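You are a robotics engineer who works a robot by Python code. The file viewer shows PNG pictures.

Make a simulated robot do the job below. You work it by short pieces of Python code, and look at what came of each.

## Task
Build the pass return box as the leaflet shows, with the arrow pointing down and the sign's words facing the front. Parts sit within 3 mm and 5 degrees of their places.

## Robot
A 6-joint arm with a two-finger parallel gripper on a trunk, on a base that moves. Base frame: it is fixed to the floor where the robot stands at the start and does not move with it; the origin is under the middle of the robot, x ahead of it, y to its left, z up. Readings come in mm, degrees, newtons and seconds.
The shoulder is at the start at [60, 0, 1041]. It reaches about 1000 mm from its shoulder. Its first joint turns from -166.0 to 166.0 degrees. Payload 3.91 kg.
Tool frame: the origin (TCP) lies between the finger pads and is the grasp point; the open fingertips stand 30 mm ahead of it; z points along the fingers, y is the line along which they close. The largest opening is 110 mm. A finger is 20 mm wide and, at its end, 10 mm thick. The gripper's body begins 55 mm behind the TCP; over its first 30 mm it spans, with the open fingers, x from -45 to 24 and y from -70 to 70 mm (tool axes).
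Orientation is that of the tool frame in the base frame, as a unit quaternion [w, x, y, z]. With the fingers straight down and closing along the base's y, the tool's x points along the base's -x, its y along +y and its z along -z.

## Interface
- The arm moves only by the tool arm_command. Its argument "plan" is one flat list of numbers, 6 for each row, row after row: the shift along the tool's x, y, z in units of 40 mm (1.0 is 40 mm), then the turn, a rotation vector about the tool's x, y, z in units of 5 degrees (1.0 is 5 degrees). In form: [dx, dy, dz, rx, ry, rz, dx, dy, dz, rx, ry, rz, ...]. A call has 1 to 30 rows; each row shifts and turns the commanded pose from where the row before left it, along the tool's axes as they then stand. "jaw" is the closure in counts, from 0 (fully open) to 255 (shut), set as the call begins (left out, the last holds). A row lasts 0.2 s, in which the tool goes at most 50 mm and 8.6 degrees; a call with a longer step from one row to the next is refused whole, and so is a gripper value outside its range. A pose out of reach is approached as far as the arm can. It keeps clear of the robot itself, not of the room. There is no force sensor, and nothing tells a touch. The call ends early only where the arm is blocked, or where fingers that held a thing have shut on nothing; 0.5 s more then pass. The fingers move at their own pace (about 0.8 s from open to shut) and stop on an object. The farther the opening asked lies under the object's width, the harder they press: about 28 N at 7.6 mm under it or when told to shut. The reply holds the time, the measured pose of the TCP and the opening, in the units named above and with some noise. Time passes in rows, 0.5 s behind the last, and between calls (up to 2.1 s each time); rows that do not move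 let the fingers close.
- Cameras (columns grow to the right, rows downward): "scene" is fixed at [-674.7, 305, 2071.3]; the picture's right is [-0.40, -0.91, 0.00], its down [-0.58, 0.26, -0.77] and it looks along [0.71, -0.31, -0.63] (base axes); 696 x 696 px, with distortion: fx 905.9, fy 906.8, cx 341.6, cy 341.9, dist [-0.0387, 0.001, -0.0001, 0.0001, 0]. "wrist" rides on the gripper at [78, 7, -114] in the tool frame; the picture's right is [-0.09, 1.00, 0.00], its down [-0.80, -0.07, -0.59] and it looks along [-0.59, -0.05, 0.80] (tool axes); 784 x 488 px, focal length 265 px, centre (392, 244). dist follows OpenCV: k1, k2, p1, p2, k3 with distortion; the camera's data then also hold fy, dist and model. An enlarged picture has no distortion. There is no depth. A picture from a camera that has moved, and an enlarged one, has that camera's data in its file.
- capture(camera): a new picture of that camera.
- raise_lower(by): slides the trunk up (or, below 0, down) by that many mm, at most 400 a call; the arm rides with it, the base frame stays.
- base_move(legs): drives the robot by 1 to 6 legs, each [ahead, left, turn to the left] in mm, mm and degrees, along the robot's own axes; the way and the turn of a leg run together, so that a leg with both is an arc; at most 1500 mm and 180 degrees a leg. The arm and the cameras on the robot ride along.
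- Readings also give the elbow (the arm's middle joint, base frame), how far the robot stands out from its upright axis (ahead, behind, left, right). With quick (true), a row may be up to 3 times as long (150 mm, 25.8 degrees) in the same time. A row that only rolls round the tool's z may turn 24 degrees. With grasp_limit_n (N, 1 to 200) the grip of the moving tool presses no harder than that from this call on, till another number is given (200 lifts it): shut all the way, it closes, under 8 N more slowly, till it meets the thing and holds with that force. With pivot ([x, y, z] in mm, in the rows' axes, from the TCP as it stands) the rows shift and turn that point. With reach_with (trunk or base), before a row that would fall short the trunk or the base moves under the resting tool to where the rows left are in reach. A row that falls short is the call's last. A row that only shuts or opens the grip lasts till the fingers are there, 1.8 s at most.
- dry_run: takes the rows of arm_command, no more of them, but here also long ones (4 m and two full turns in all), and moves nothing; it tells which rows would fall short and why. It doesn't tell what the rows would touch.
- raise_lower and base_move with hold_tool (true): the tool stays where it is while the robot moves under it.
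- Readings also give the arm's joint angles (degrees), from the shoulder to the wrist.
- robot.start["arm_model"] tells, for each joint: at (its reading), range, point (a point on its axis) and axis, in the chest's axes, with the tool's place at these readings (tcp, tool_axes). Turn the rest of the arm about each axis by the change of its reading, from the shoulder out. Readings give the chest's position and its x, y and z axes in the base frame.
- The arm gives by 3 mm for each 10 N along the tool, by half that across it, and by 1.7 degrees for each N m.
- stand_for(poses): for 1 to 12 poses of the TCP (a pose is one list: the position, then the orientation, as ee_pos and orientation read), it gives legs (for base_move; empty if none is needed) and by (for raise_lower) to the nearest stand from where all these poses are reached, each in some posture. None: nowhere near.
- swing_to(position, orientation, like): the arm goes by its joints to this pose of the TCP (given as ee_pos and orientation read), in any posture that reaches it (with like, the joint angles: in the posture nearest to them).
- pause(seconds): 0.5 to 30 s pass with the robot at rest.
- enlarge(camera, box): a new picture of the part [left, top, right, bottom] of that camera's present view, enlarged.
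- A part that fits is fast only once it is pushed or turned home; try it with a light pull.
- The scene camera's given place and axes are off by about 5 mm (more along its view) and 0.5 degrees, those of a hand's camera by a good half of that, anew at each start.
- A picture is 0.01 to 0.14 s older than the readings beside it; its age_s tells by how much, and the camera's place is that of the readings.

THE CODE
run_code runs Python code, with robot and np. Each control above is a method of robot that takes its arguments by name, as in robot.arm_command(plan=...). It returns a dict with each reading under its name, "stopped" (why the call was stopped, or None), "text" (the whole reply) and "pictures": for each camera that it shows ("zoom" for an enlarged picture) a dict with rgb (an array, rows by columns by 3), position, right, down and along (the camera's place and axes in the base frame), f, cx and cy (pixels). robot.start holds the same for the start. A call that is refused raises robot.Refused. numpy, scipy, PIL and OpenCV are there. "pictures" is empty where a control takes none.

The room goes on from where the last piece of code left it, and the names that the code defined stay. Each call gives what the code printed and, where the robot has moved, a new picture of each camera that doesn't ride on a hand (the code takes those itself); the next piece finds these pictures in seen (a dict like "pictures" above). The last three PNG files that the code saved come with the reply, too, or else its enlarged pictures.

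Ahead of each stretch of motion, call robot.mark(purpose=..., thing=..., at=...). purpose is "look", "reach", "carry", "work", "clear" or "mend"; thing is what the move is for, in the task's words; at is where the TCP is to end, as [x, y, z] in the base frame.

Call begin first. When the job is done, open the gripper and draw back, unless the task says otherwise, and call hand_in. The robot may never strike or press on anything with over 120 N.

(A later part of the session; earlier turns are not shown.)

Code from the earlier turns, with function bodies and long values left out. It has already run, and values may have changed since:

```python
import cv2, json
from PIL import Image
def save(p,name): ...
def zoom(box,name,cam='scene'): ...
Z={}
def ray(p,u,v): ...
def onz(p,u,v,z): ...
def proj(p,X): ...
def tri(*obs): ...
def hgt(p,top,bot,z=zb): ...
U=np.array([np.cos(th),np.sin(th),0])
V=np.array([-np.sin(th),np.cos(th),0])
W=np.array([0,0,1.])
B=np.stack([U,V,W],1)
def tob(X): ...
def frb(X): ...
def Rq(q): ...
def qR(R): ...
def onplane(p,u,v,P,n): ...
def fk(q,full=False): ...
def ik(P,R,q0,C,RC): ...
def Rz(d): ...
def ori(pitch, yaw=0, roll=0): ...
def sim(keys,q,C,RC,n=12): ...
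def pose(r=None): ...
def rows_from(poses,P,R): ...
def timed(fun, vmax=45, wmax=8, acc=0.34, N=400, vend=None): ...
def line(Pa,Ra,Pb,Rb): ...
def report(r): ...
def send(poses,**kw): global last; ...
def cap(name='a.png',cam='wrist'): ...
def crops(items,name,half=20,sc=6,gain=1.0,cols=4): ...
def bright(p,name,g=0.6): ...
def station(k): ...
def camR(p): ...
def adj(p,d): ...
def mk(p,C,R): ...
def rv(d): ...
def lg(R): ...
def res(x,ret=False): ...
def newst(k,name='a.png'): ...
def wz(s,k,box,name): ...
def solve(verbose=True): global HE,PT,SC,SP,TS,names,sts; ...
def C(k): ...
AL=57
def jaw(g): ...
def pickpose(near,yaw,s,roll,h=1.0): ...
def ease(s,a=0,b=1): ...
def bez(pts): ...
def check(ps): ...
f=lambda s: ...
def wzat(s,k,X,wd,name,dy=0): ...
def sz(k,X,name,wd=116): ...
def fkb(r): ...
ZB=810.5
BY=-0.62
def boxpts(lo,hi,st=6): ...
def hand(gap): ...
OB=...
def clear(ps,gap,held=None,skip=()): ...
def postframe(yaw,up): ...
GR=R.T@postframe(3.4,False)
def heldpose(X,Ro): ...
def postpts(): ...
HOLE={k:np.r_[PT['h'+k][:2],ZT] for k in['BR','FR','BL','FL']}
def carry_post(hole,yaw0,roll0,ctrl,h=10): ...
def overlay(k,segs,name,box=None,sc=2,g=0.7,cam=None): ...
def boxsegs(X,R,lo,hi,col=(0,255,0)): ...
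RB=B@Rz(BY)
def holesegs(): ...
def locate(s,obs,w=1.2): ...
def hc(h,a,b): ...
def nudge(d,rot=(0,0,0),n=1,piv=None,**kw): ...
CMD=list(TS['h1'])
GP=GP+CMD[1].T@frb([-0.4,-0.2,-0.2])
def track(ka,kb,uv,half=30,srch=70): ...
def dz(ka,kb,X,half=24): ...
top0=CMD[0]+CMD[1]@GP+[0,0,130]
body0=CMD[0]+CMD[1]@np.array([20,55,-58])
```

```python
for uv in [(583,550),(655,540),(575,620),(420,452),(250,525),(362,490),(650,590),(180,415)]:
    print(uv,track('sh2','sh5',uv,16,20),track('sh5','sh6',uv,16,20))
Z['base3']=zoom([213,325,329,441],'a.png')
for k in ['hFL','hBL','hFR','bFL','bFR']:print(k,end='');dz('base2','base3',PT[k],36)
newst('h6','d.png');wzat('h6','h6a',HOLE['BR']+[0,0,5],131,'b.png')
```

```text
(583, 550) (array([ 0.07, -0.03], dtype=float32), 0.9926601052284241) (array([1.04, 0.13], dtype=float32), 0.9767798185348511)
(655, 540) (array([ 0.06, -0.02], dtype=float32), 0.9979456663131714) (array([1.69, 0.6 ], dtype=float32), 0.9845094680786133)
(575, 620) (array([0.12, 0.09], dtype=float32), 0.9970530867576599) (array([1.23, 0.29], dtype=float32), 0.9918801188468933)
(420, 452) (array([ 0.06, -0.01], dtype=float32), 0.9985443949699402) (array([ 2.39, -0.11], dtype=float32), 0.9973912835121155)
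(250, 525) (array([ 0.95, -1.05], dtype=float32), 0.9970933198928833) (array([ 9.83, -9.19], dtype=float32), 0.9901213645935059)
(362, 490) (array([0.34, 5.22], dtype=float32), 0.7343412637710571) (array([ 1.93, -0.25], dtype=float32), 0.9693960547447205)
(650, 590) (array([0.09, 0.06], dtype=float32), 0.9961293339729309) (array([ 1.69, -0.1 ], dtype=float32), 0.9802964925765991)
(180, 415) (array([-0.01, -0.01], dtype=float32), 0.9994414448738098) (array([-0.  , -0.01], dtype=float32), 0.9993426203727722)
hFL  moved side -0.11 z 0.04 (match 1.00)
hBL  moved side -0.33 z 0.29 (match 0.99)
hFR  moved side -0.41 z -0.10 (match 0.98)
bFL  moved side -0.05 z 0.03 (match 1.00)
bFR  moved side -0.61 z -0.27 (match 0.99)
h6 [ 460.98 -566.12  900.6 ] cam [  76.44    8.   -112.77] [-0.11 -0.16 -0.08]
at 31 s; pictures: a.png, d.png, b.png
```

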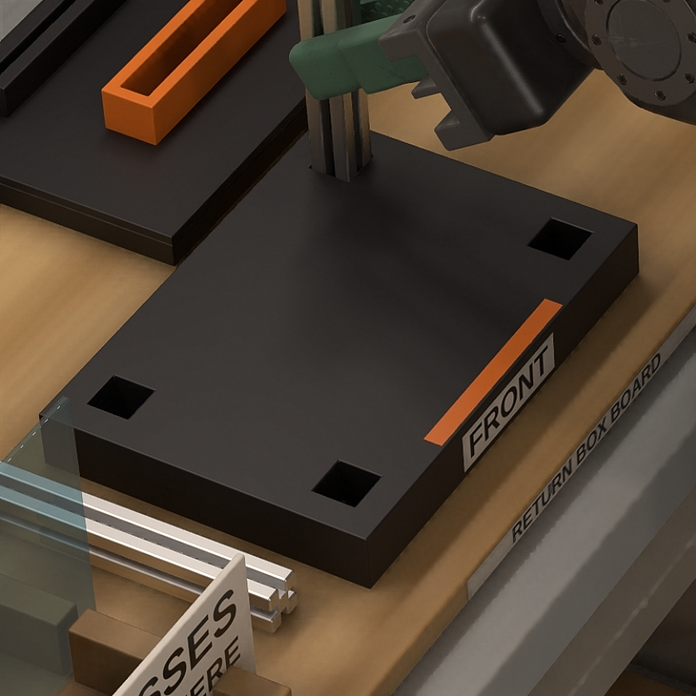

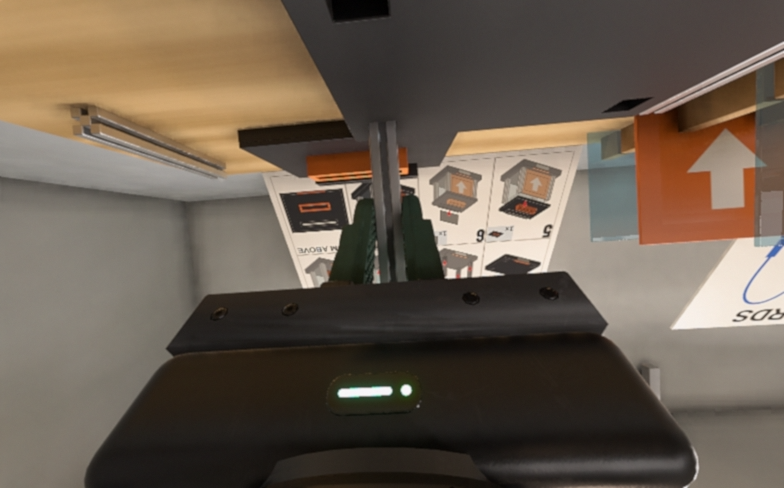

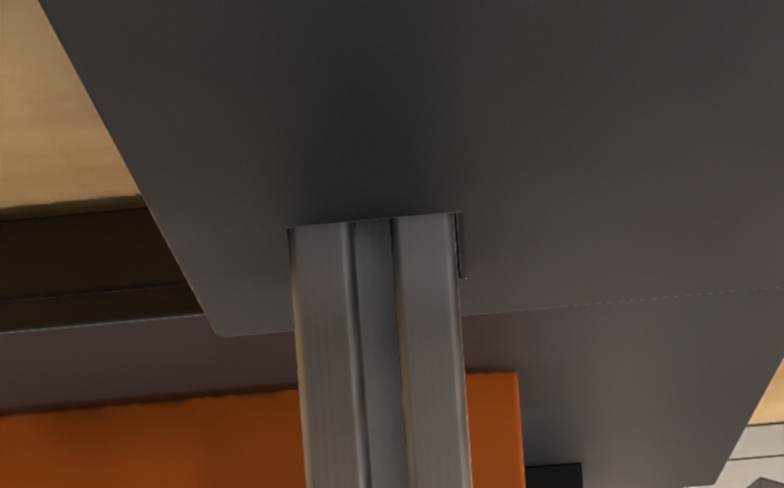

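```python
print('floor line',tob(onplane(C('w3h'),90,208,frb([405.5,0,0]),U)),tob(onplane(C('w3h'),126,206,frb([405.5,0,0]),U)),tob(onplane(C('w3h'),126,206,frb([0,-417.1,0]),V)))
def stretch(k,box,name,sc=4,hi=40):
    im=cv2.GaussianBlur(Z[k]['rgb'].astype(np.float32),(0,0),1.0)[box[1]:box[3],box[0]:box[2]]
    im=cv2.resize(im,None,fx=sc,fy=sc,interpolation=cv2.INTER_CUBIC);Image.fromarray((255*(im/hi).clip(0,1)**0.7).astype(np.uint8)).save(name)
stretch('w3h',[30,70,270,300],'a.png',3)
stretch('w3a',[330,305,480,440],'b.png',5)
for n,k,pts in [('p1','w1rack',[(690.5,410),(645,441.5),(422,81),(472,39.5)])]:
    Q=np.array([tob(onz(C(k),*uv,825.7)) for uv in pts]);print(Q)
print('orange bottom',tob(onplane(C('rack1'),246,592,frb([550,0,0]),U)),tob(onplane(C('rack1'),203,347,frb([550,0,0]),U)))
print('post top now',tob(onplane(C('sh5'),344.5,222,HOLE['BR'],V)))
p=zoom([90,240,150,300],'c.png')
```

```text
floor line [ 405.5  -423.39  813.76] [ 405.5  -419.75  814.2 ] [ 407.97 -417.1   807.39]
[[ 512.93 -223.69  825.7 ]
 [ 512.44 -238.34  825.7 ]
 [ 383.04 -236.5   825.7 ]
 [ 383.9  -221.92  825.7 ]]
orange bottom [ 550.   -232.18  814.7 ] [ 550.   -235.26  920.26]
post top now [ 485.18 -565.69  944.84]
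at 31 s; pictures: a.png, b.png, c.png
```

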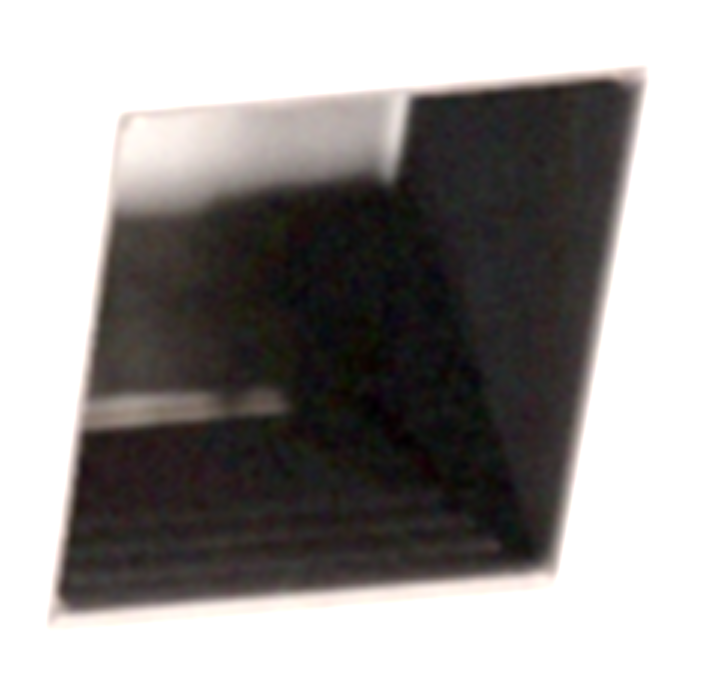

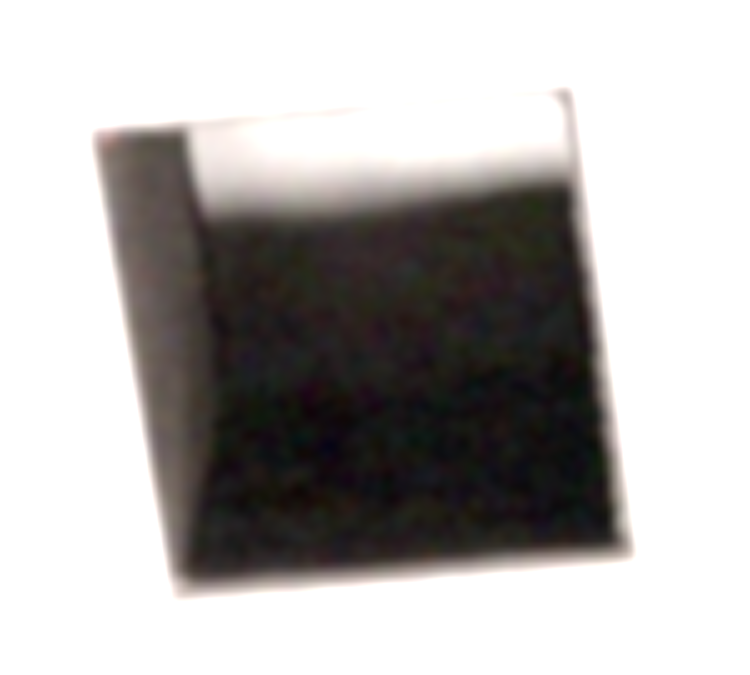

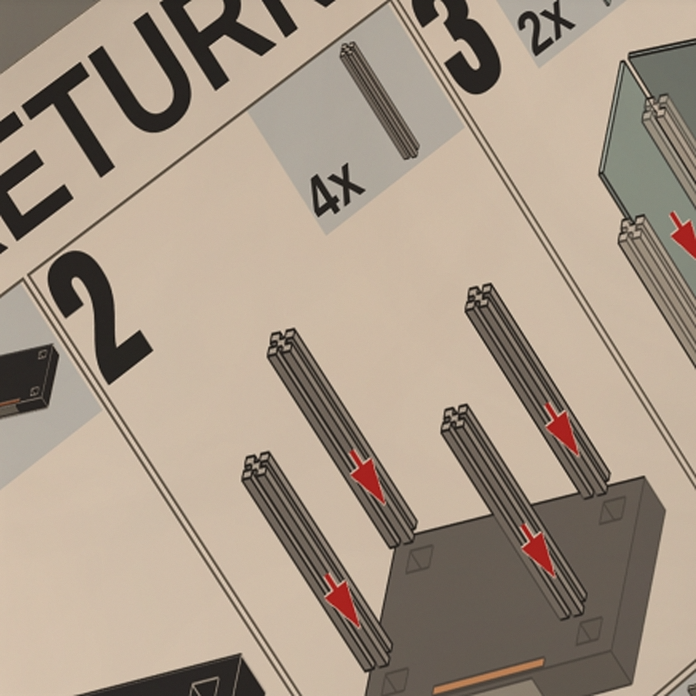

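```python
robot.mark(purpose='work',thing='first post',at=(CMD[0]+[0,0,18]).tolist())
nudge((0.2,0.3,18),n=3)
sz('sh7',HOLE['BR']+[0,0,55],'d.png');dz('sh2','sh7',top0);dz('sh2','sh7',HOLE['FR'],40)
newst('h7','d.png');wzat('h7','h7a',HOLE['BR']+[0,0,5],131,'d.png')
TS['h7']=tuple(CMD);P,R=TS['h7']
sg=boxsegs(P+R@GP,R@GR,(-7.5,-7.5,-130),(7.5,7.5,0))+holesegs()
overlay('h7a',sg,'a.png',[200,150,560,400],2.5)
overlay('sh7',sg,'b.png',[300,400,420,520],6)
overlay('sh7',sg,'c.png',[280,120,400,240],6)
```

```text
t 31.6 stop None P(b) [ 460.53 -565.89  918.9 ] err [-0.82 -1.11  1.51] rot err [-0.21 -0.12 -0.13] gap 15.5 q [4.8, 3.4, 0.0, 90.3, 7.2, 30.0, -9.2]
  moved side -1.42 z -0.06 (match 0.97)
  moved side -0.45 z -0.10 (match 0.99)
h7 [ 460.53 -565.89  918.9 ] cam [  78.28    7.43 -113.1 ] [ 0.09  0.06 -0.01]
at 32 s; pictures: scene, a.png, b.png, c.png
```

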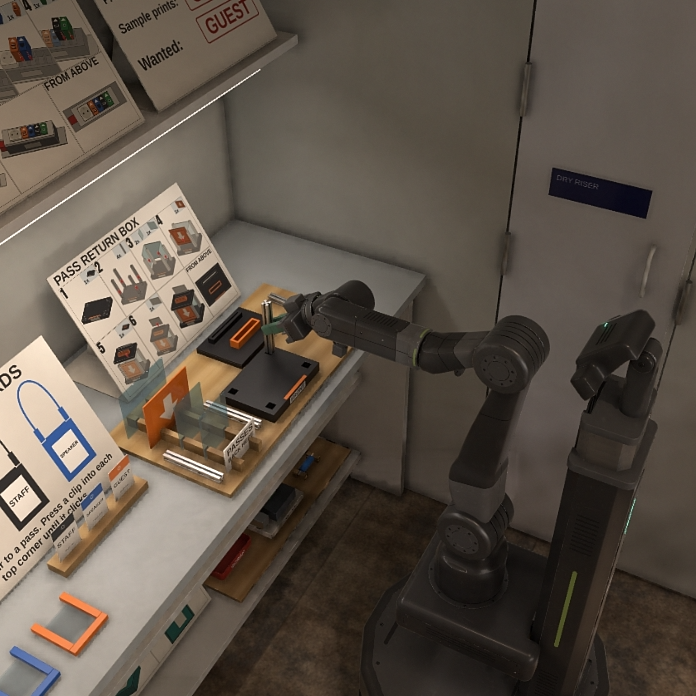

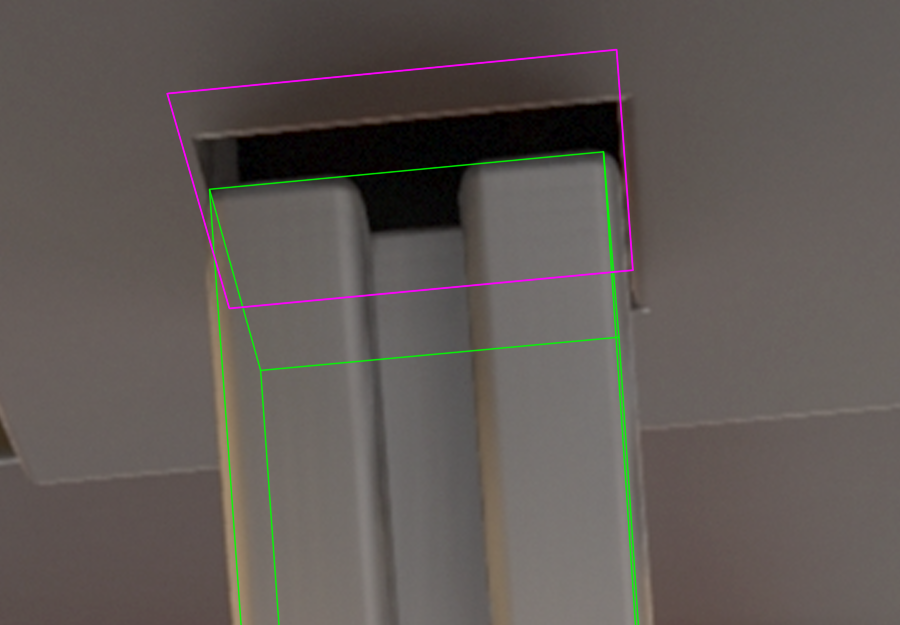

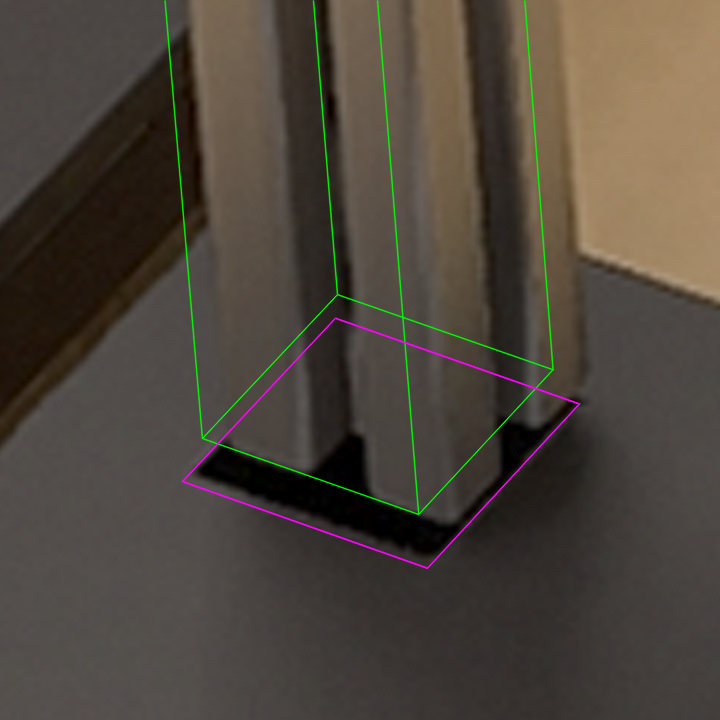

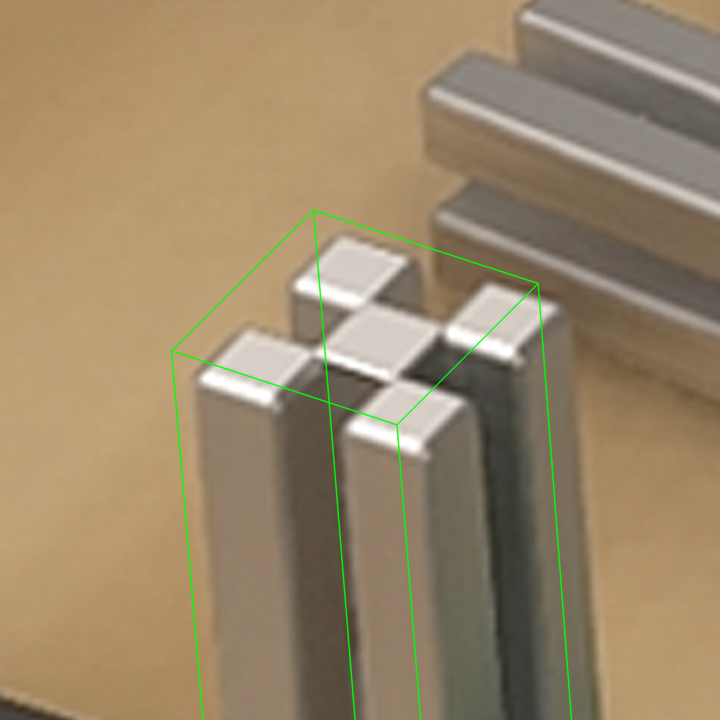

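```python
def steps(ds,**kw):
    P,R=CMD;ps=[]
    for d in ds:P=P+frb(d);ps.append((P,R))
    return send(ps,**kw)
robot.mark(purpose='work',thing='first post',at=(CMD[0]-[0,0,20]).tolist())
steps([(1.3,0.3,-0.3),(0,0,-2.5),(0,0,-3.2)])
sz('sh8',HOLE['BR']+[0,0,55],'d.png');o=dz('sh2','sh8',top0);dz('sh2','sh8',HOLE['FR'],40)
if o[1]<-4:
    steps([(0.3,0.1,-5),(0.3,0.1,-5),(0.3,0,-4),(1.0,0,-3.5),(1.0,0,-3.5)])
    sz('sh9',HOLE['BR']+[0,0,55],'a.png');dz('sh2','sh9',top0);dz('sh2','sh9',HOLE['FR'],40);print(track('sh4','sh9',(335,388),25))
    newst('h9','d.png');wzat('h9','h9a',HOLE['BR']+[0,0,5],131,'b.png')
```

```text
t 32.5 stop None P(b) [ 461.64 -564.47  913.3 ] err [-1.01  0.01  1.91] rot err [-0.21 -0.12 -0.13] gap 15.5 q [4.8, 3.7, 0.0, 91.0, 7.5, 28.9, -9.4]
  moved side -0.36 z -5.64 (match 0.97)
  moved side -0.45 z -0.10 (match 0.99)
t 33.7 stop None P(b) [ 463.48 -565.53  899.1 ] err [-2.07 -1.24  8.71] rot err [-0.2  -0.4  -0.08] gap 15.5 q [4.8, 4.5, 0.0, 92.7, 8.3, 26.2, -10.2]
  moved side 0.27 z -19.11 (match 0.96)
  moved side -0.42 z -0.10 (match 0.99)
(array([-0.12,  0.24], dtype=float32), 0.9783851504325867)
h9 [ 463.48 -565.53  899.1 ] cam [  79.55    6.22 -112.75] [ 0.01 -0.04  0.05]
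at 34 s; pictures: scene, a.png, d.png, b.png
```

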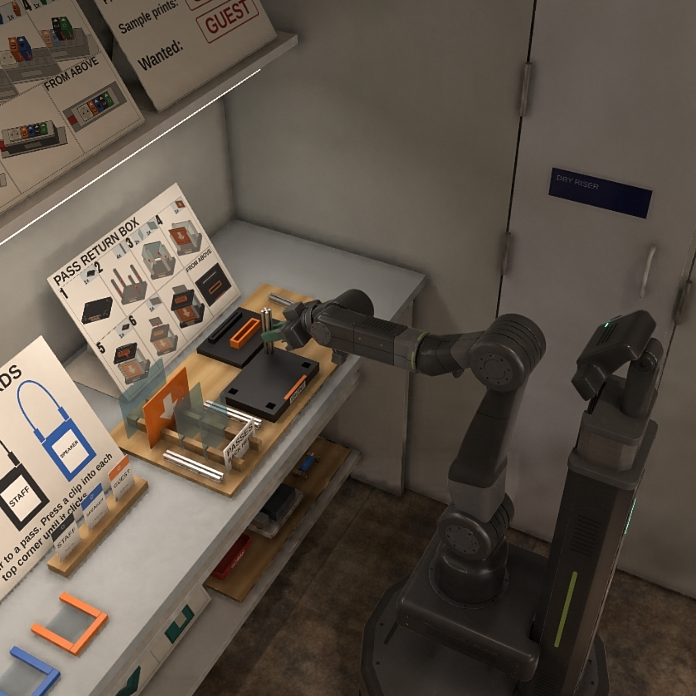

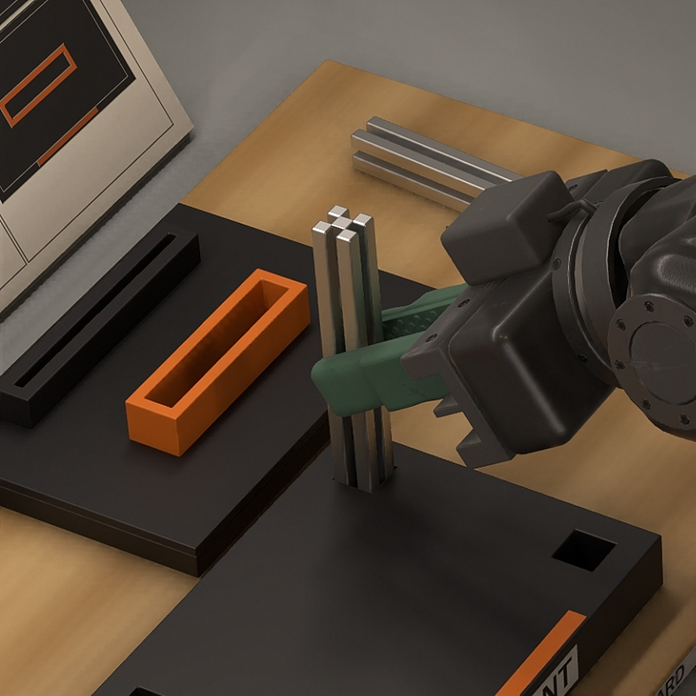

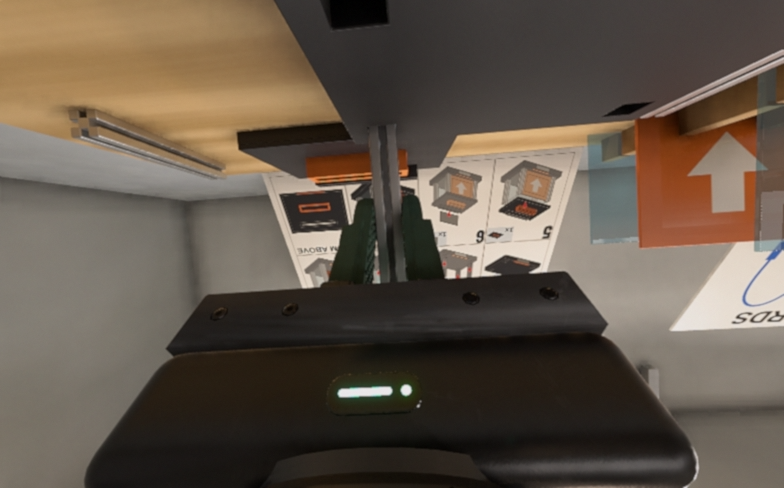

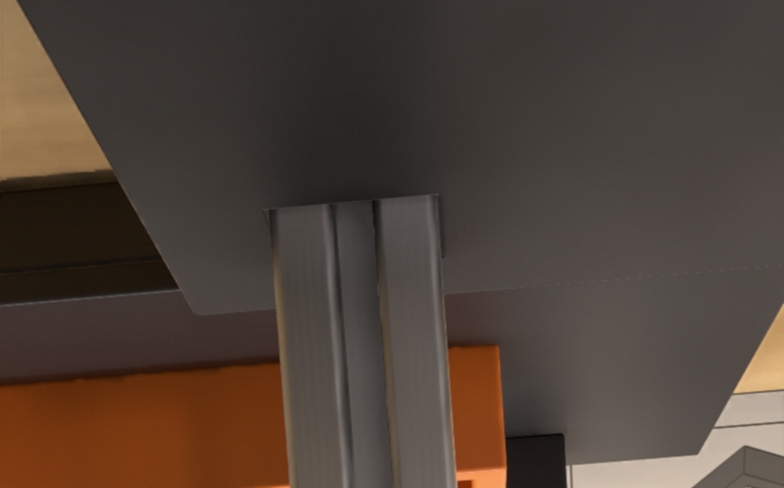

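```python
steps([(-1.0,0,3.5),(-1.0,0,3.3)])
sz('sh10',HOLE['BR']+[0,0,55],'d.png');dz('sh2','sh10',top0);dz('sh2','sh10',HOLE['FR'],40);print(track('sh9','sh10',(335,388),25))
steps([(0,0,0),(0,0,1.2),(0,0,1.2)],jaw=255,grasp_limit_n=3)
sz('sh11',HOLE['BR']+[0,0,55],'a.png');dz('sh2','sh11',top0);dz('sh2','sh11',HOLE['FR'],40);print(track('sh9','sh11',(335,388),25),track('sh9','sh11',(462,303),25))
newst('h11','d.png');wzat('h11','h11a',HOLE['BR']+[0,0,5],131,'b.png')
```

```text
t 34.3 stop None P(b) [ 463.9  -565.48  899.4 ] err [ 0.35 -1.19  2.21] rot err [-0.21 -0.12 -0.13] gap 15.5 q [4.7, 4.4, 0.0, 92.5, 7.8, 26.7, -9.8]
  moved side 0.70 z -18.95 (match 0.95)
  moved side -0.41 z -0.09 (match 0.99)
(array([-0.6 ,  0.01], dtype=float32), 0.9714313745498657)
t 35.3 stop None P(b) [ 462.97 -566.02  901.5 ] err [-0.58 -1.73  1.91] rot err [-0.42  0.06 -0.12] gap 15.7 q [4.6, 4.3, 0.0, 92.2, 7.2, 27.3, -9.3]
  moved side 1.74 z -16.22 (match 0.95)
  moved side -0.41 z -0.09 (match 0.99)
(array([-2.88, -5.86], dtype=float32), 0.9545257091522217) (array([-4.85, -7.44], dtype=float32), 0.9693989753723145)
h11 [ 462.97 -566.02  901.5 ] cam [  77.      9.13 -113.01] [ 0.03 -0.08 -0.05]
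at 35 s; pictures: scene, a.png, d.png, b.png
```

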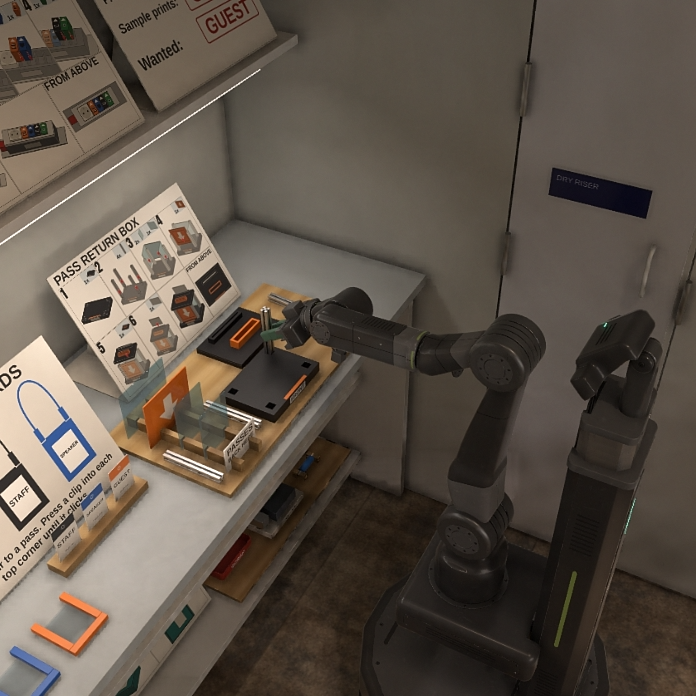

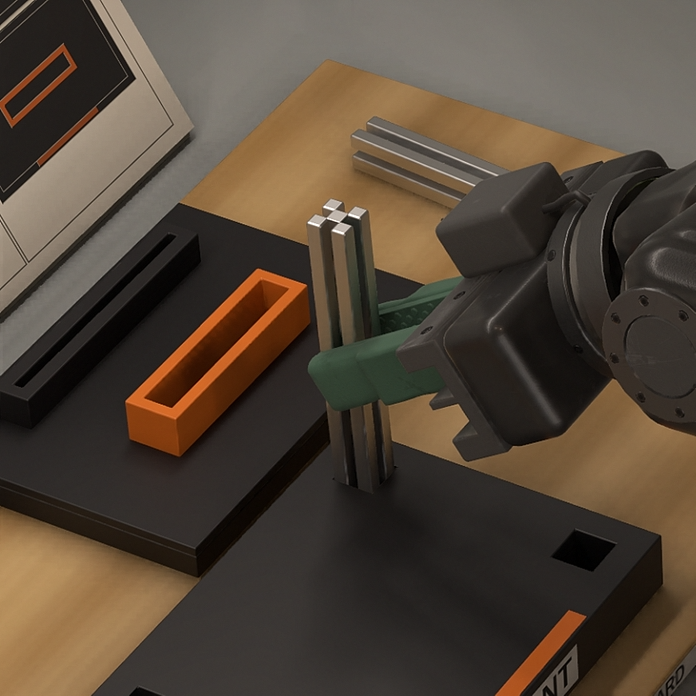

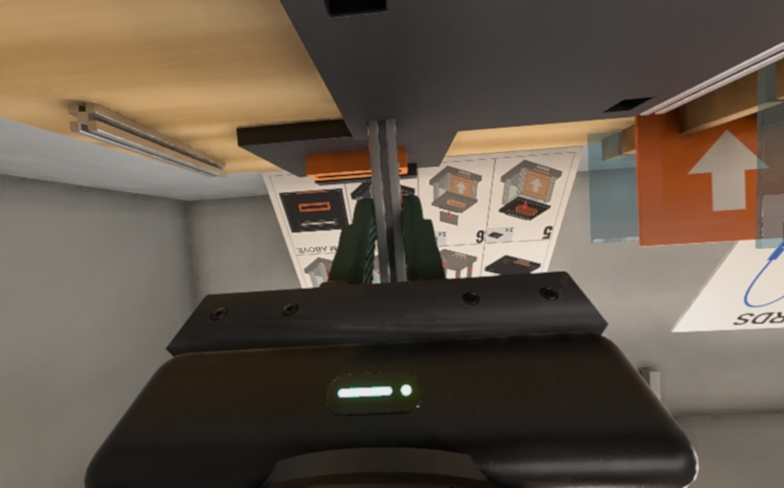

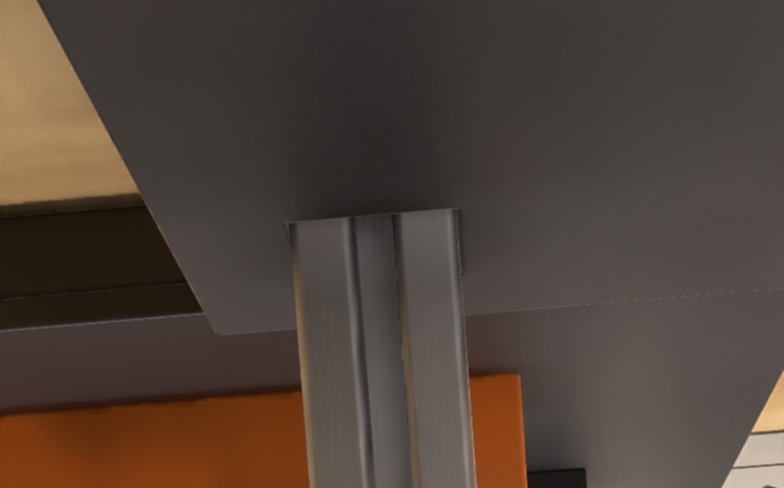

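```python
steps([(-0.7,-0.5,-3.4)])
OB['pBR']=((477,-574,830),(493,-558,945))
def to_post(far,yaw,s,roll,ctrl,h=28):
    Pg,Rg=pickpose(np.array(far,float),yaw,-s,roll,h=1.3);Pe=Pg+[0,0,h];Ps,Rs=CMD
    d0=lg(Rs@ori(90-AL,BY,0).T)
    fp=bez([Ps]+[Ps+frb(c) for c in ctrl[0]]+[Pe+frb(c) for c in ctrl[1]]+[Pe])
    def f(s):
        t=min(1,max(0,(s-0.1)/0.87))
        return fp(s),rv(d0*(1-t))@ori(90-AL+(2*AL-90)*t,BY+(yaw-BY)*t,roll*t)
    return timed(f,vmax=35,wmax=8.4,acc=0.4),Pg
robot.mark(purpose='clear',thing='first post',at=(CMD[0]-30*U).tolist())
steps([(0,0,0)],jaw=jaw(30),grasp_limit_n=200)
sz('sh12',HOLE['BR']+[0,0,55],'a.png');dz('sh2','sh12',top0);dz('sh2','sh12',HOLE['FR'],40)
ps,Pg=to_post([598.7,-750.7,0],-5.6,75,180,([(-75,0,5),(-70,-70,20)],[(-20,0,40)]));check(ps);clear(ps,30)
```

```text
t 35.9 stop None P(b) [ 463.71 -565.08  899.  ] err [ 0.86 -0.29  2.81] rot err [-0.05  0.03 -0.05] gap 15.7 q [4.9, 4.5, 0.0, 92.3, 8.3, 27.0, -10.2]
t 36.7 stop None P(b) [ 463.99 -565.04  898.7 ] err [ 1.14 -0.25  2.51] rot err [-0.12  0.12 -0.13] gap 30.1 q [4.8, 4.5, 0.0, 92.4, 8.0, 26.9, -10.0]
  moved side -0.72 z -18.87 (match 0.93)
  moved side -0.40 z -0.09 (match 0.99)
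25 rows; q min [  5.4    0.1   60.88   9.5   26.96 -11.52   0.  ] max [ 23.72  26.56  94.95  15.43  61.79 158.92   0.  ] step [1.32 1.85 2.18 1.24 1.95 8.48 0.  ]
every row is in reach
{('hand', 'pBR'): (5.4, 1)}
at 37 s; pictures: scene, a.png
```

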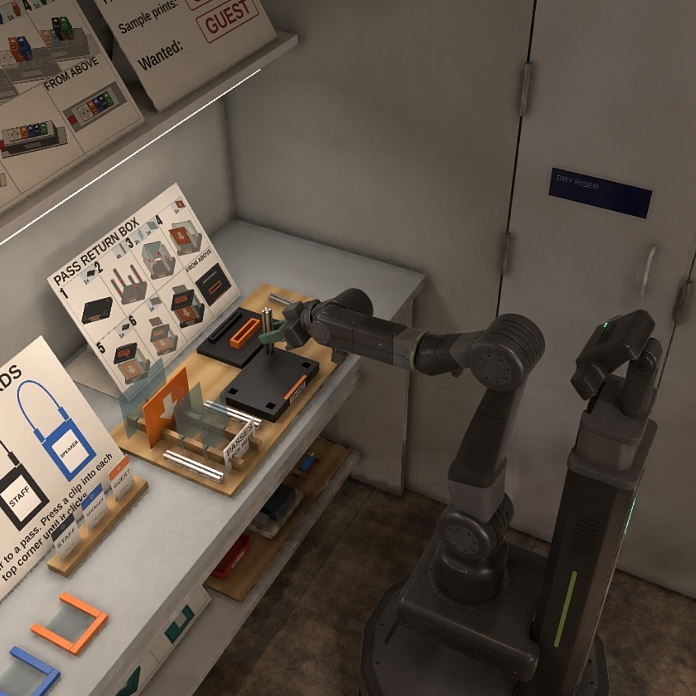

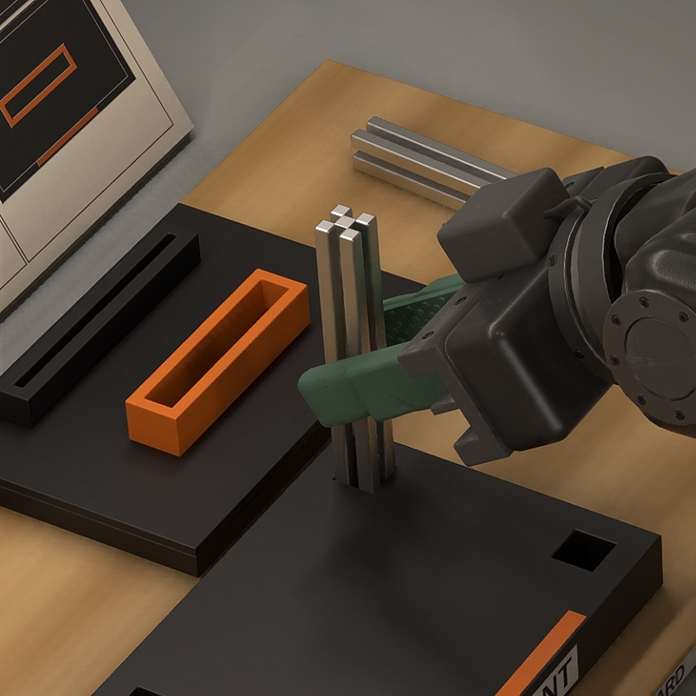

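```python
robot.mark(purpose='reach',thing='second post',at=Pg.tolist())
send(ps)
newst('a2','a.png');wz('a2','a2a',[60,60,440,296],'b.png')
```

```text
t 42.6 stop None P(b) [ 516.17 -744.65  870.7 ] err [ 0.03 -2.04  0.29] rot err [-0.22  0.07 -0.13] gap 30.1 q [23.3, 26.4, 0.0, 60.8, 10.9, 61.6, 159.1]
a2 [ 516.17 -744.65  870.7 ] cam [  77.85    6.47 -113.49] [-0.02 -0.04 -0.09]
at 43 s; pictures: scene, a.png, b.png
```

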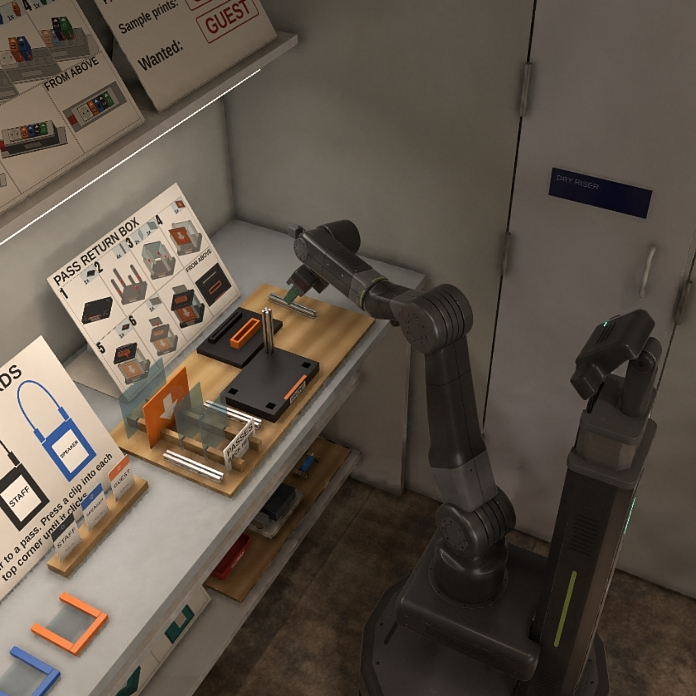

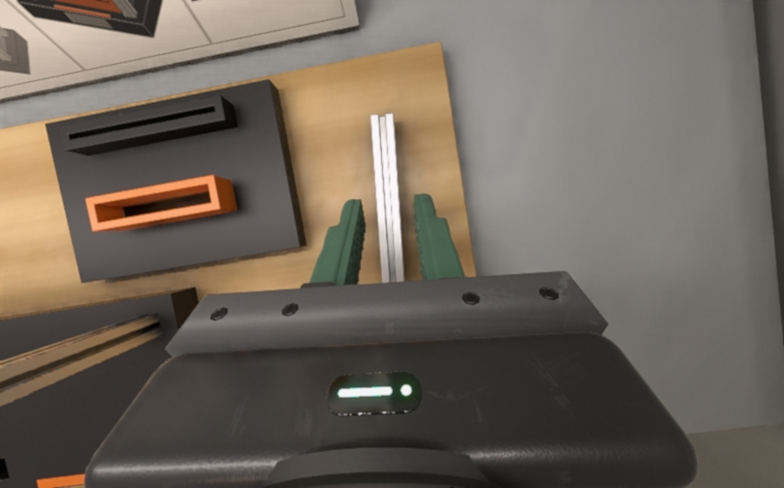

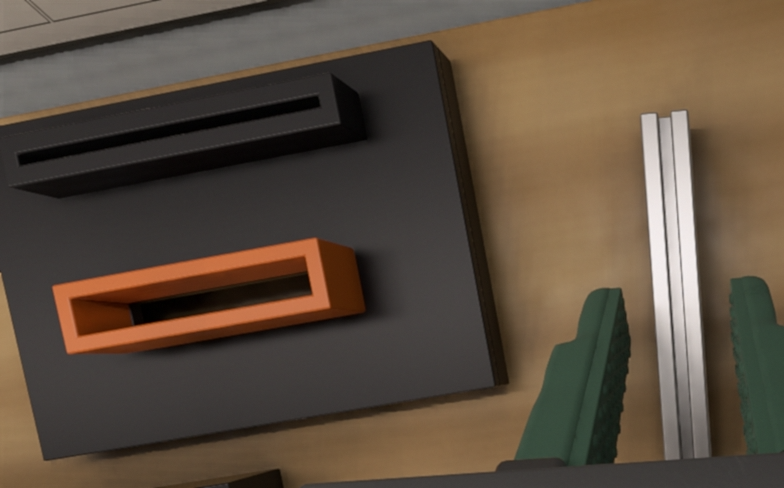

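```python
locate('a2',[('a2a',PT[n],u,v) for n,u,v in [('lFL',44,460),('lFR',494,386),('lBR',432,41),('cBL',52,286),('cFL',67,353),('cBR',317,237.5),('cFR',331,307),('p4a',641,114.5),('p4b',688,110.5)]])
CMD=list(TS['a2'])
Pg,Rg=pickpose(np.array([598.7,-750.7,0]),-5.6,-75,180,h=1.3)
send(timed(line(*CMD,Pg,Rg),vmax=14,acc=0.5))
send([(Pg,Rg)],jaw=255)
newst('g2','a.png');wz('g2','g2a',[270,60,510,290],'b.png')
```

```text
res [-0.33 -0.41  1.68  0.08  0.28 -0.46  0.4  -1.    0.26  1.64  0.   -0.43 -0.48  1.   -1.43  0.13 -1.01 -0.89] true-ee [ 0.62  1.12 -0.31] true-cmd [ 0.65 -0.92 -0.02] [-0.2   0.02  0.03]
t 43.7 stop None P(b) [ 515.27 -743.05  844.6 ] err [-0.88 -0.44  2.19] rot err [-0.22  0.07 -0.13] gap 30.1 q [23.4, 26.7, 0.0, 64.4, 11.5, 57.8, 158.1]
t 44.5 stop None P(b) [ 515.45 -742.81  844.8 ] err [-0.69 -0.21  2.39] rot err [-0.22  0.07 -0.13] gap 15.5 q [23.4, 26.7, 0.0, 64.4, 11.5, 57.8, 158.2]
g2 [ 515.45 -742.81  844.8 ] cam [  78.86    7.15 -113.43] [-0.1  -0.11 -0.12]
at 45 s; pictures: scene, a.png, b.png
```

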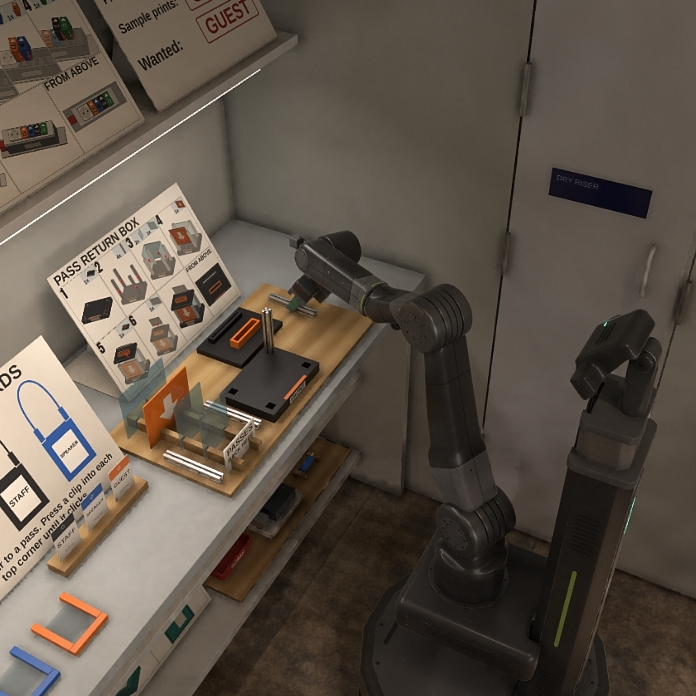

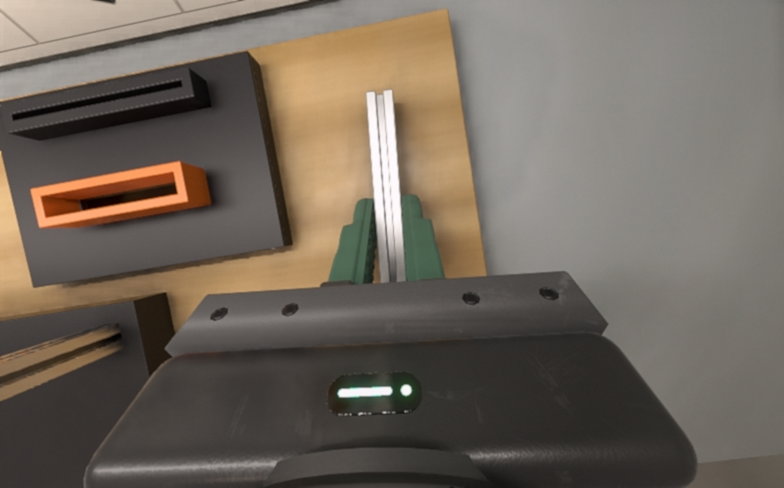

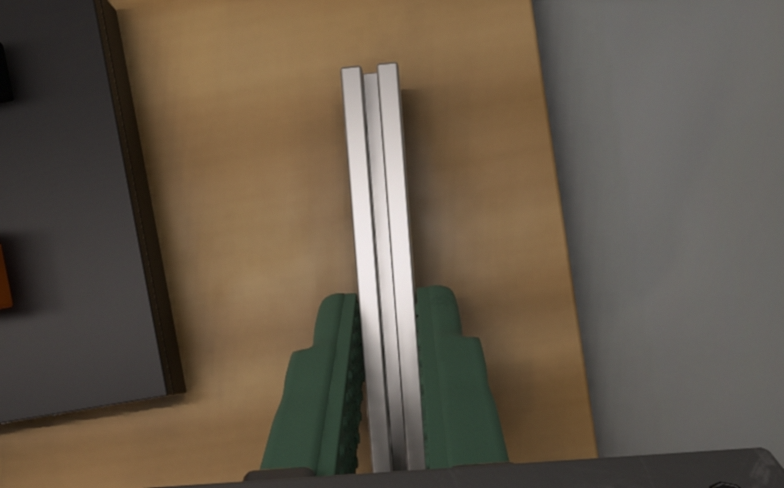

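```python
locate('g2',[('g2',PT[n],u,v) for n,u,v in [('lFL',34,287),('lBR',248,52),('cBL',31,189),('cFL',39.5,227.5),('cBR',181,161),('cFR',189,203)]]+[('g2a',PT['lFR'],166,395)])
HOLE0={k:v.copy() for k,v in HOLE.items()};PT0={k:v.copy() for k,v in PT.items()};BY0=BY
def update_base(k,feats):
    global BY,RB
    c=C('base2');A=[];Bb=[]
    for n in feats:
        uv=proj(c,PT0[n]);d,sc=track('base2',k,uv,30,15);A.append(PT0[n][:2]);Bb.append(onz(c,*(uv+d),PT0[n][2])[:2]);print(n,d,round(sc,2),end='; ')
    A=np.array(A);Bb=np.array(Bb);a=A-A.mean(0);b=Bb-Bb.mean(0)
    t=np.degrees(np.arctan2((a[:,0]*b[:,1]-a[:,1]*b[:,0]).sum(),(a*b).sum()))
    T=lambda X:Rz(t)@(X-np.r_[A.mean(0),0])+np.r_[Bb.mean(0),0]
    for h in HOLE:HOLE[h]=T(HOLE0[h])
    for n in PT0:
        if n[0] in'bhs' and n!='brd':PT[n]=T(PT0[n])
    BY=BY0+t;RB=B@Rz(BY);print('\nbase yaw',BY,{h:tob(HOLE[h])[:2] for h in HOLE})
Z['base4']=zoom([213,325,329,441],'d.png');update_base('base4',['hFL','hBL','hFR','bFL','bFR','sBL','sBR'])
def ingrip(s,k,a,b,c_,d_):
    global GP,GR
    Q=np.array([tob(onz(C(k),*uv,ZB+15.2)) for uv in(a,b,c_,d_)]);d=Q[:2].mean(0)-Q[2:].mean(0);P,R=TS[s]
    y=tob(R[:,1]);yaw=np.degrees(np.arctan2(y[0],-y[1]));print('yaw img',np.degrees(np.arctan2(d[1],d[0])),'tool',yaw)
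    e=Q[:2].mean(0);e[2]=ZB+7.6;GP=(frb(e)-P)@R;GR=R.T@postframe(yaw,False);print(GP,GR[:,2])
    a_=GR[:,2]*[1,0,1];a_/=np.linalg.norm(a_);y_=np.array([0,-1.,0]);GR=np.stack([np.cross(y_,a_),y_,a_],1)
ingrip('g2','g2a',(341,67.5),(398,63),(369.5,470),(425,468))
CMD=list(TS['g2'])
ps=carry_post('FR',-5.6,180,([(0,0,100)],[(0,-20,60),(0,0,35)]),h=5);check(ps);clear(ps,15,postpts())
```

```text
res [-0.25  0.53 -0.46 -0.63  0.16  0.38  0.56  1.11 -1.27  0.84 -1.14 -2.17  1.59  0.8 ] true-ee [-0.56 -0.38  0.54] true-cmd [-1.25 -0.59  2.94] [-0.17  0.12  0.05]
hFL [ 0.31 -0.15] 1.0; hBL [ 0.82 -0.76] 0.99; hFR [1.26 0.2 ] 0.99; bFL [ 0.12 -0.11] 1.0; bFR [1.74 0.56] 0.99; sBL [ 0.59 -0.23] 0.99; sBR [1.3  0.35] 0.99; 
base yaw -0.8243096714525995 {'BR': array([ 484.97, -566.13]), 'FR': array([ 395.27, -564.9 ]), 'BL': array([ 486.94, -426.76]), 'FL': array([ 397.22, -425.37])}
yaw img -5.925390563538262 tool -5.551911901094929
[56.38 -0.09 68.91] [0.84 0.   0.54]
25 rows; q min [  7.15  -9.47  61.92   8.77  33.33 -12.66   0.  ] max [ 23.43  26.33  99.5   12.27  61.54 158.52   0.  ] step [1.11 2.26 2.02 0.69 2.01 8.65 0.  ]
would fall short: row 21, 22, 23, 24, 25 (row 21: the arm would meet the robot's body; short by 4.0 mm and 6.0 degrees; another posture of the arm reaches the last pose; with reach_with the robot looks for a place from which the rows are in reach)
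{('hand', 'board'): (8.7, 0), ('held', 'board'): (4.6, 0), ('held', 'pBR'): (4.2, 12), ('held', 'base'): (5.0, 24)}
at 45 s; pictures: scene, d.png
```

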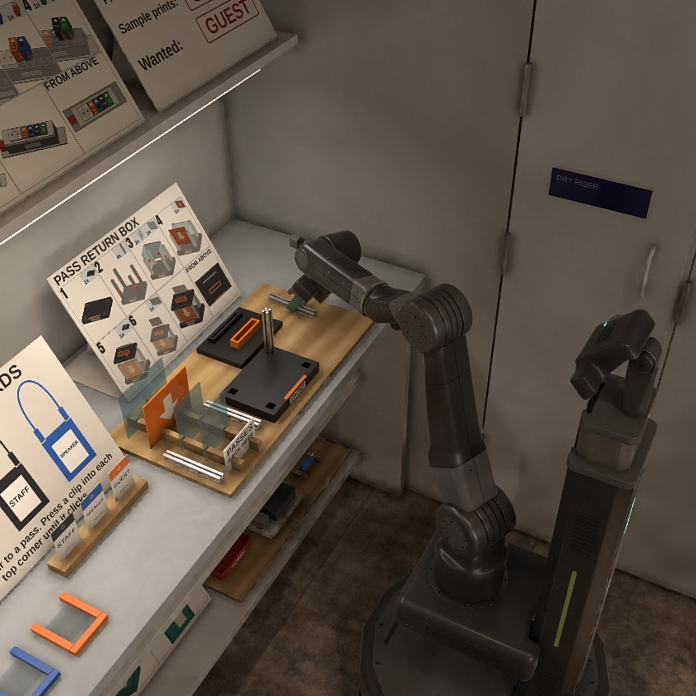

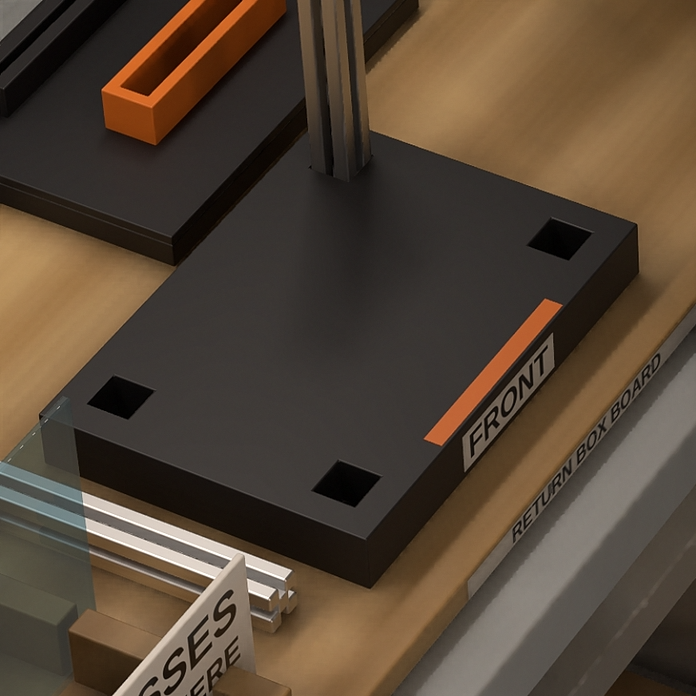

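```python
for hole,yaw in [('FR',90),('FL',0),('FL',90),('BL',0)]:
    Pe,Re=heldpose(HOLE[hole]+[0,0,40],postframe(BY+yaw,True))
    mid=((CMD[0]+Pe)/2+[0,0,60],ori(45,yaw/2,90))
    pl=[mid,(Pe,Re),(Pe-[0,0,60],Re),(Pe-[0,0,55]-35*(B@Rz(yaw))[:,0],Re)]
    print(hole,yaw);check(pl)
```

```text
FR 90
4 rows; q min [  30.26   22.32   50.5    43.83   93.02 -103.98    0.  ] max [ 33.48  29.87  58.6   59.33 122.67  20.     0.  ] step [  3.21   3.79   8.1   15.5   29.66 115.05   0.  ]
would fall short: row 2, 3, 4 (row 2: joint 5 at its end (1 is at the shoulder); short by 19.0 mm and 26.0 degrees; the last pose is in reach with the trunk moved by 50.0 mm; with reach_with the robot looks for a place from which the rows are in reach)
FL 0
4 rows; q min [-26.61 -14.64  77.59 -43.69  28.67  41.9    0.  ] max [  8.44   4.12 115.09   7.92  53.85  78.92   0.  ] step [32.91 14.93 25.02 42.06 15.12 37.02  0.  ]
would fall short: row 2, 3, 4 (row 2: the arm would meet the robot's body; short by 52.0 mm and 27.0 degrees; the last pose is in reach with the trunk moved by 100.0 mm; with reach_with the robot looks for a place from which the rows are in reach)
FL 90
4 rows; q min [ 15.23  17.02  58.41  41.78  86.76 -98.32   0.  ] max [ 24.44  20.54  69.46  58.74 108.54  24.33   0.  ] step [  8.93   1.56   7.76  16.96  21.78 113.4    0.  ]
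every row is in reach
BL 0
4 rows; q min [-18.97  -1.6   71.92 -39.55  23.53  34.69   0.  ] max [  7.49   9.89 105.57   7.11  53.63  80.07   0.  ] step [25.72  8.39 20.42 35.73 19.89 45.38  0.  ]
every row is in reach
at 45 s; pictures: scene
```

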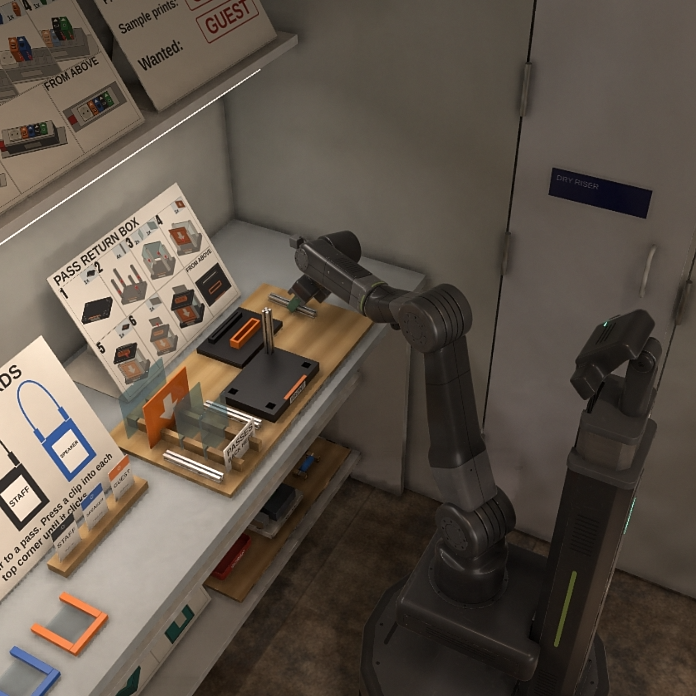

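```python
ps=carry_post('BL',-5.6,180,([(0,0,110),(-130,50,110)],[(-100,-100,40),(-10,-10,45)]),h=5);check(ps);clear(ps,15,postpts())
print(np.array([tob(p) for p,_ in ps])[::3])
```

```text
26 rows; q min [-17.71  -3.29  60.93 -33.58  27.9   37.16   0.  ] max [ 23.58  26.42  97.94  12.91  63.02 158.44   0.  ] step [3.41 2.39 2.33 3.63 2.76 8.08 0.  ]
every row is in reach
{('hand', 'board'): (8.6, 0), ('held', 'board'): (4.5, 0), ('held', 'pBR'): (0.0, 11), ('held', 'base'): (5.0, 25)}
[[ 514.07 -742.85  858.81]
 [ 492.71 -730.09  907.07]
 [ 462.41 -702.18  932.23]
 [ 433.98 -660.27  946.71]
 [ 415.27 -608.68  954.31]
 [ 410.08 -553.46  957.11]
 [ 418.22 -501.46  955.62]
 [ 435.45 -459.42  948.96]
 [ 454.69 -431.61  933.43]]
at 45 s; pictures: scene
```

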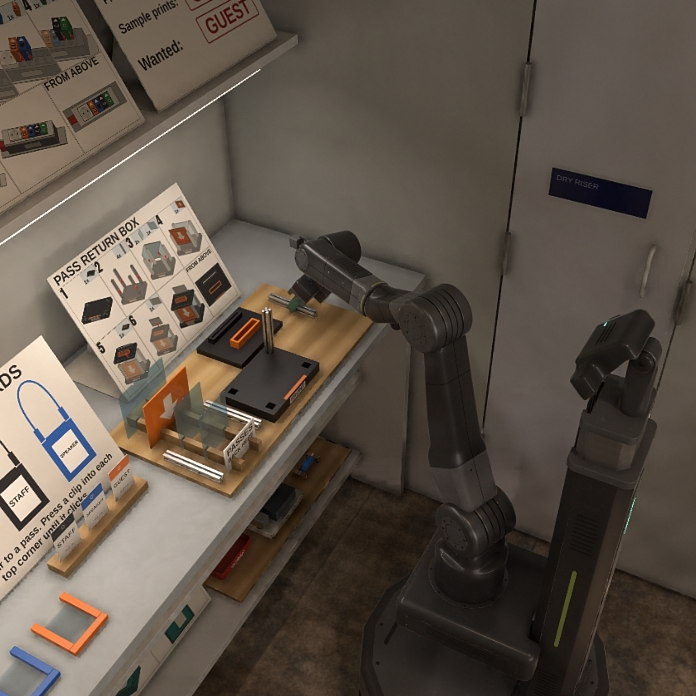

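```python
ps=carry_post('BL',-5.6,180,([(0,0,100),(-90,0,110),(-150,30,110)],[(-90,-110,40),(-10,-5,40)]),h=5);check(ps);clear(ps,15,postpts())
print(np.array([tob(p) for p,_ in ps])[::3])
```

```text
26 rows; q min [-17.71  -3.87  60.2  -33.58  27.9   36.73   0.  ] max [ 25.9   26.45  97.94  16.42  64.06 158.41   0.  ] step [4.33 2.21 2.34 4.92 3.2  8.65 0.  ]
every row is in reach
{('hand', 'board'): (8.6, 0), ('held', 'board'): (4.6, 0), ('held', 'pBR'): (19.6, 14), ('held', 'base'): (5.0, 25)}
[[ 514.16 -743.18  858.91]
 [ 492.14 -740.72  909.74]
 [ 459.84 -729.13  934.38]
 [ 428.74 -702.23  947.47]
 [ 407.52 -657.58  953.96]
 [ 401.07 -598.04  956.42]
 [ 410.07 -532.04  955.29]
 [ 430.47 -472.41  949.18]
 [ 454.2  -431.71  933.13]]
at 45 s; pictures: scene
```

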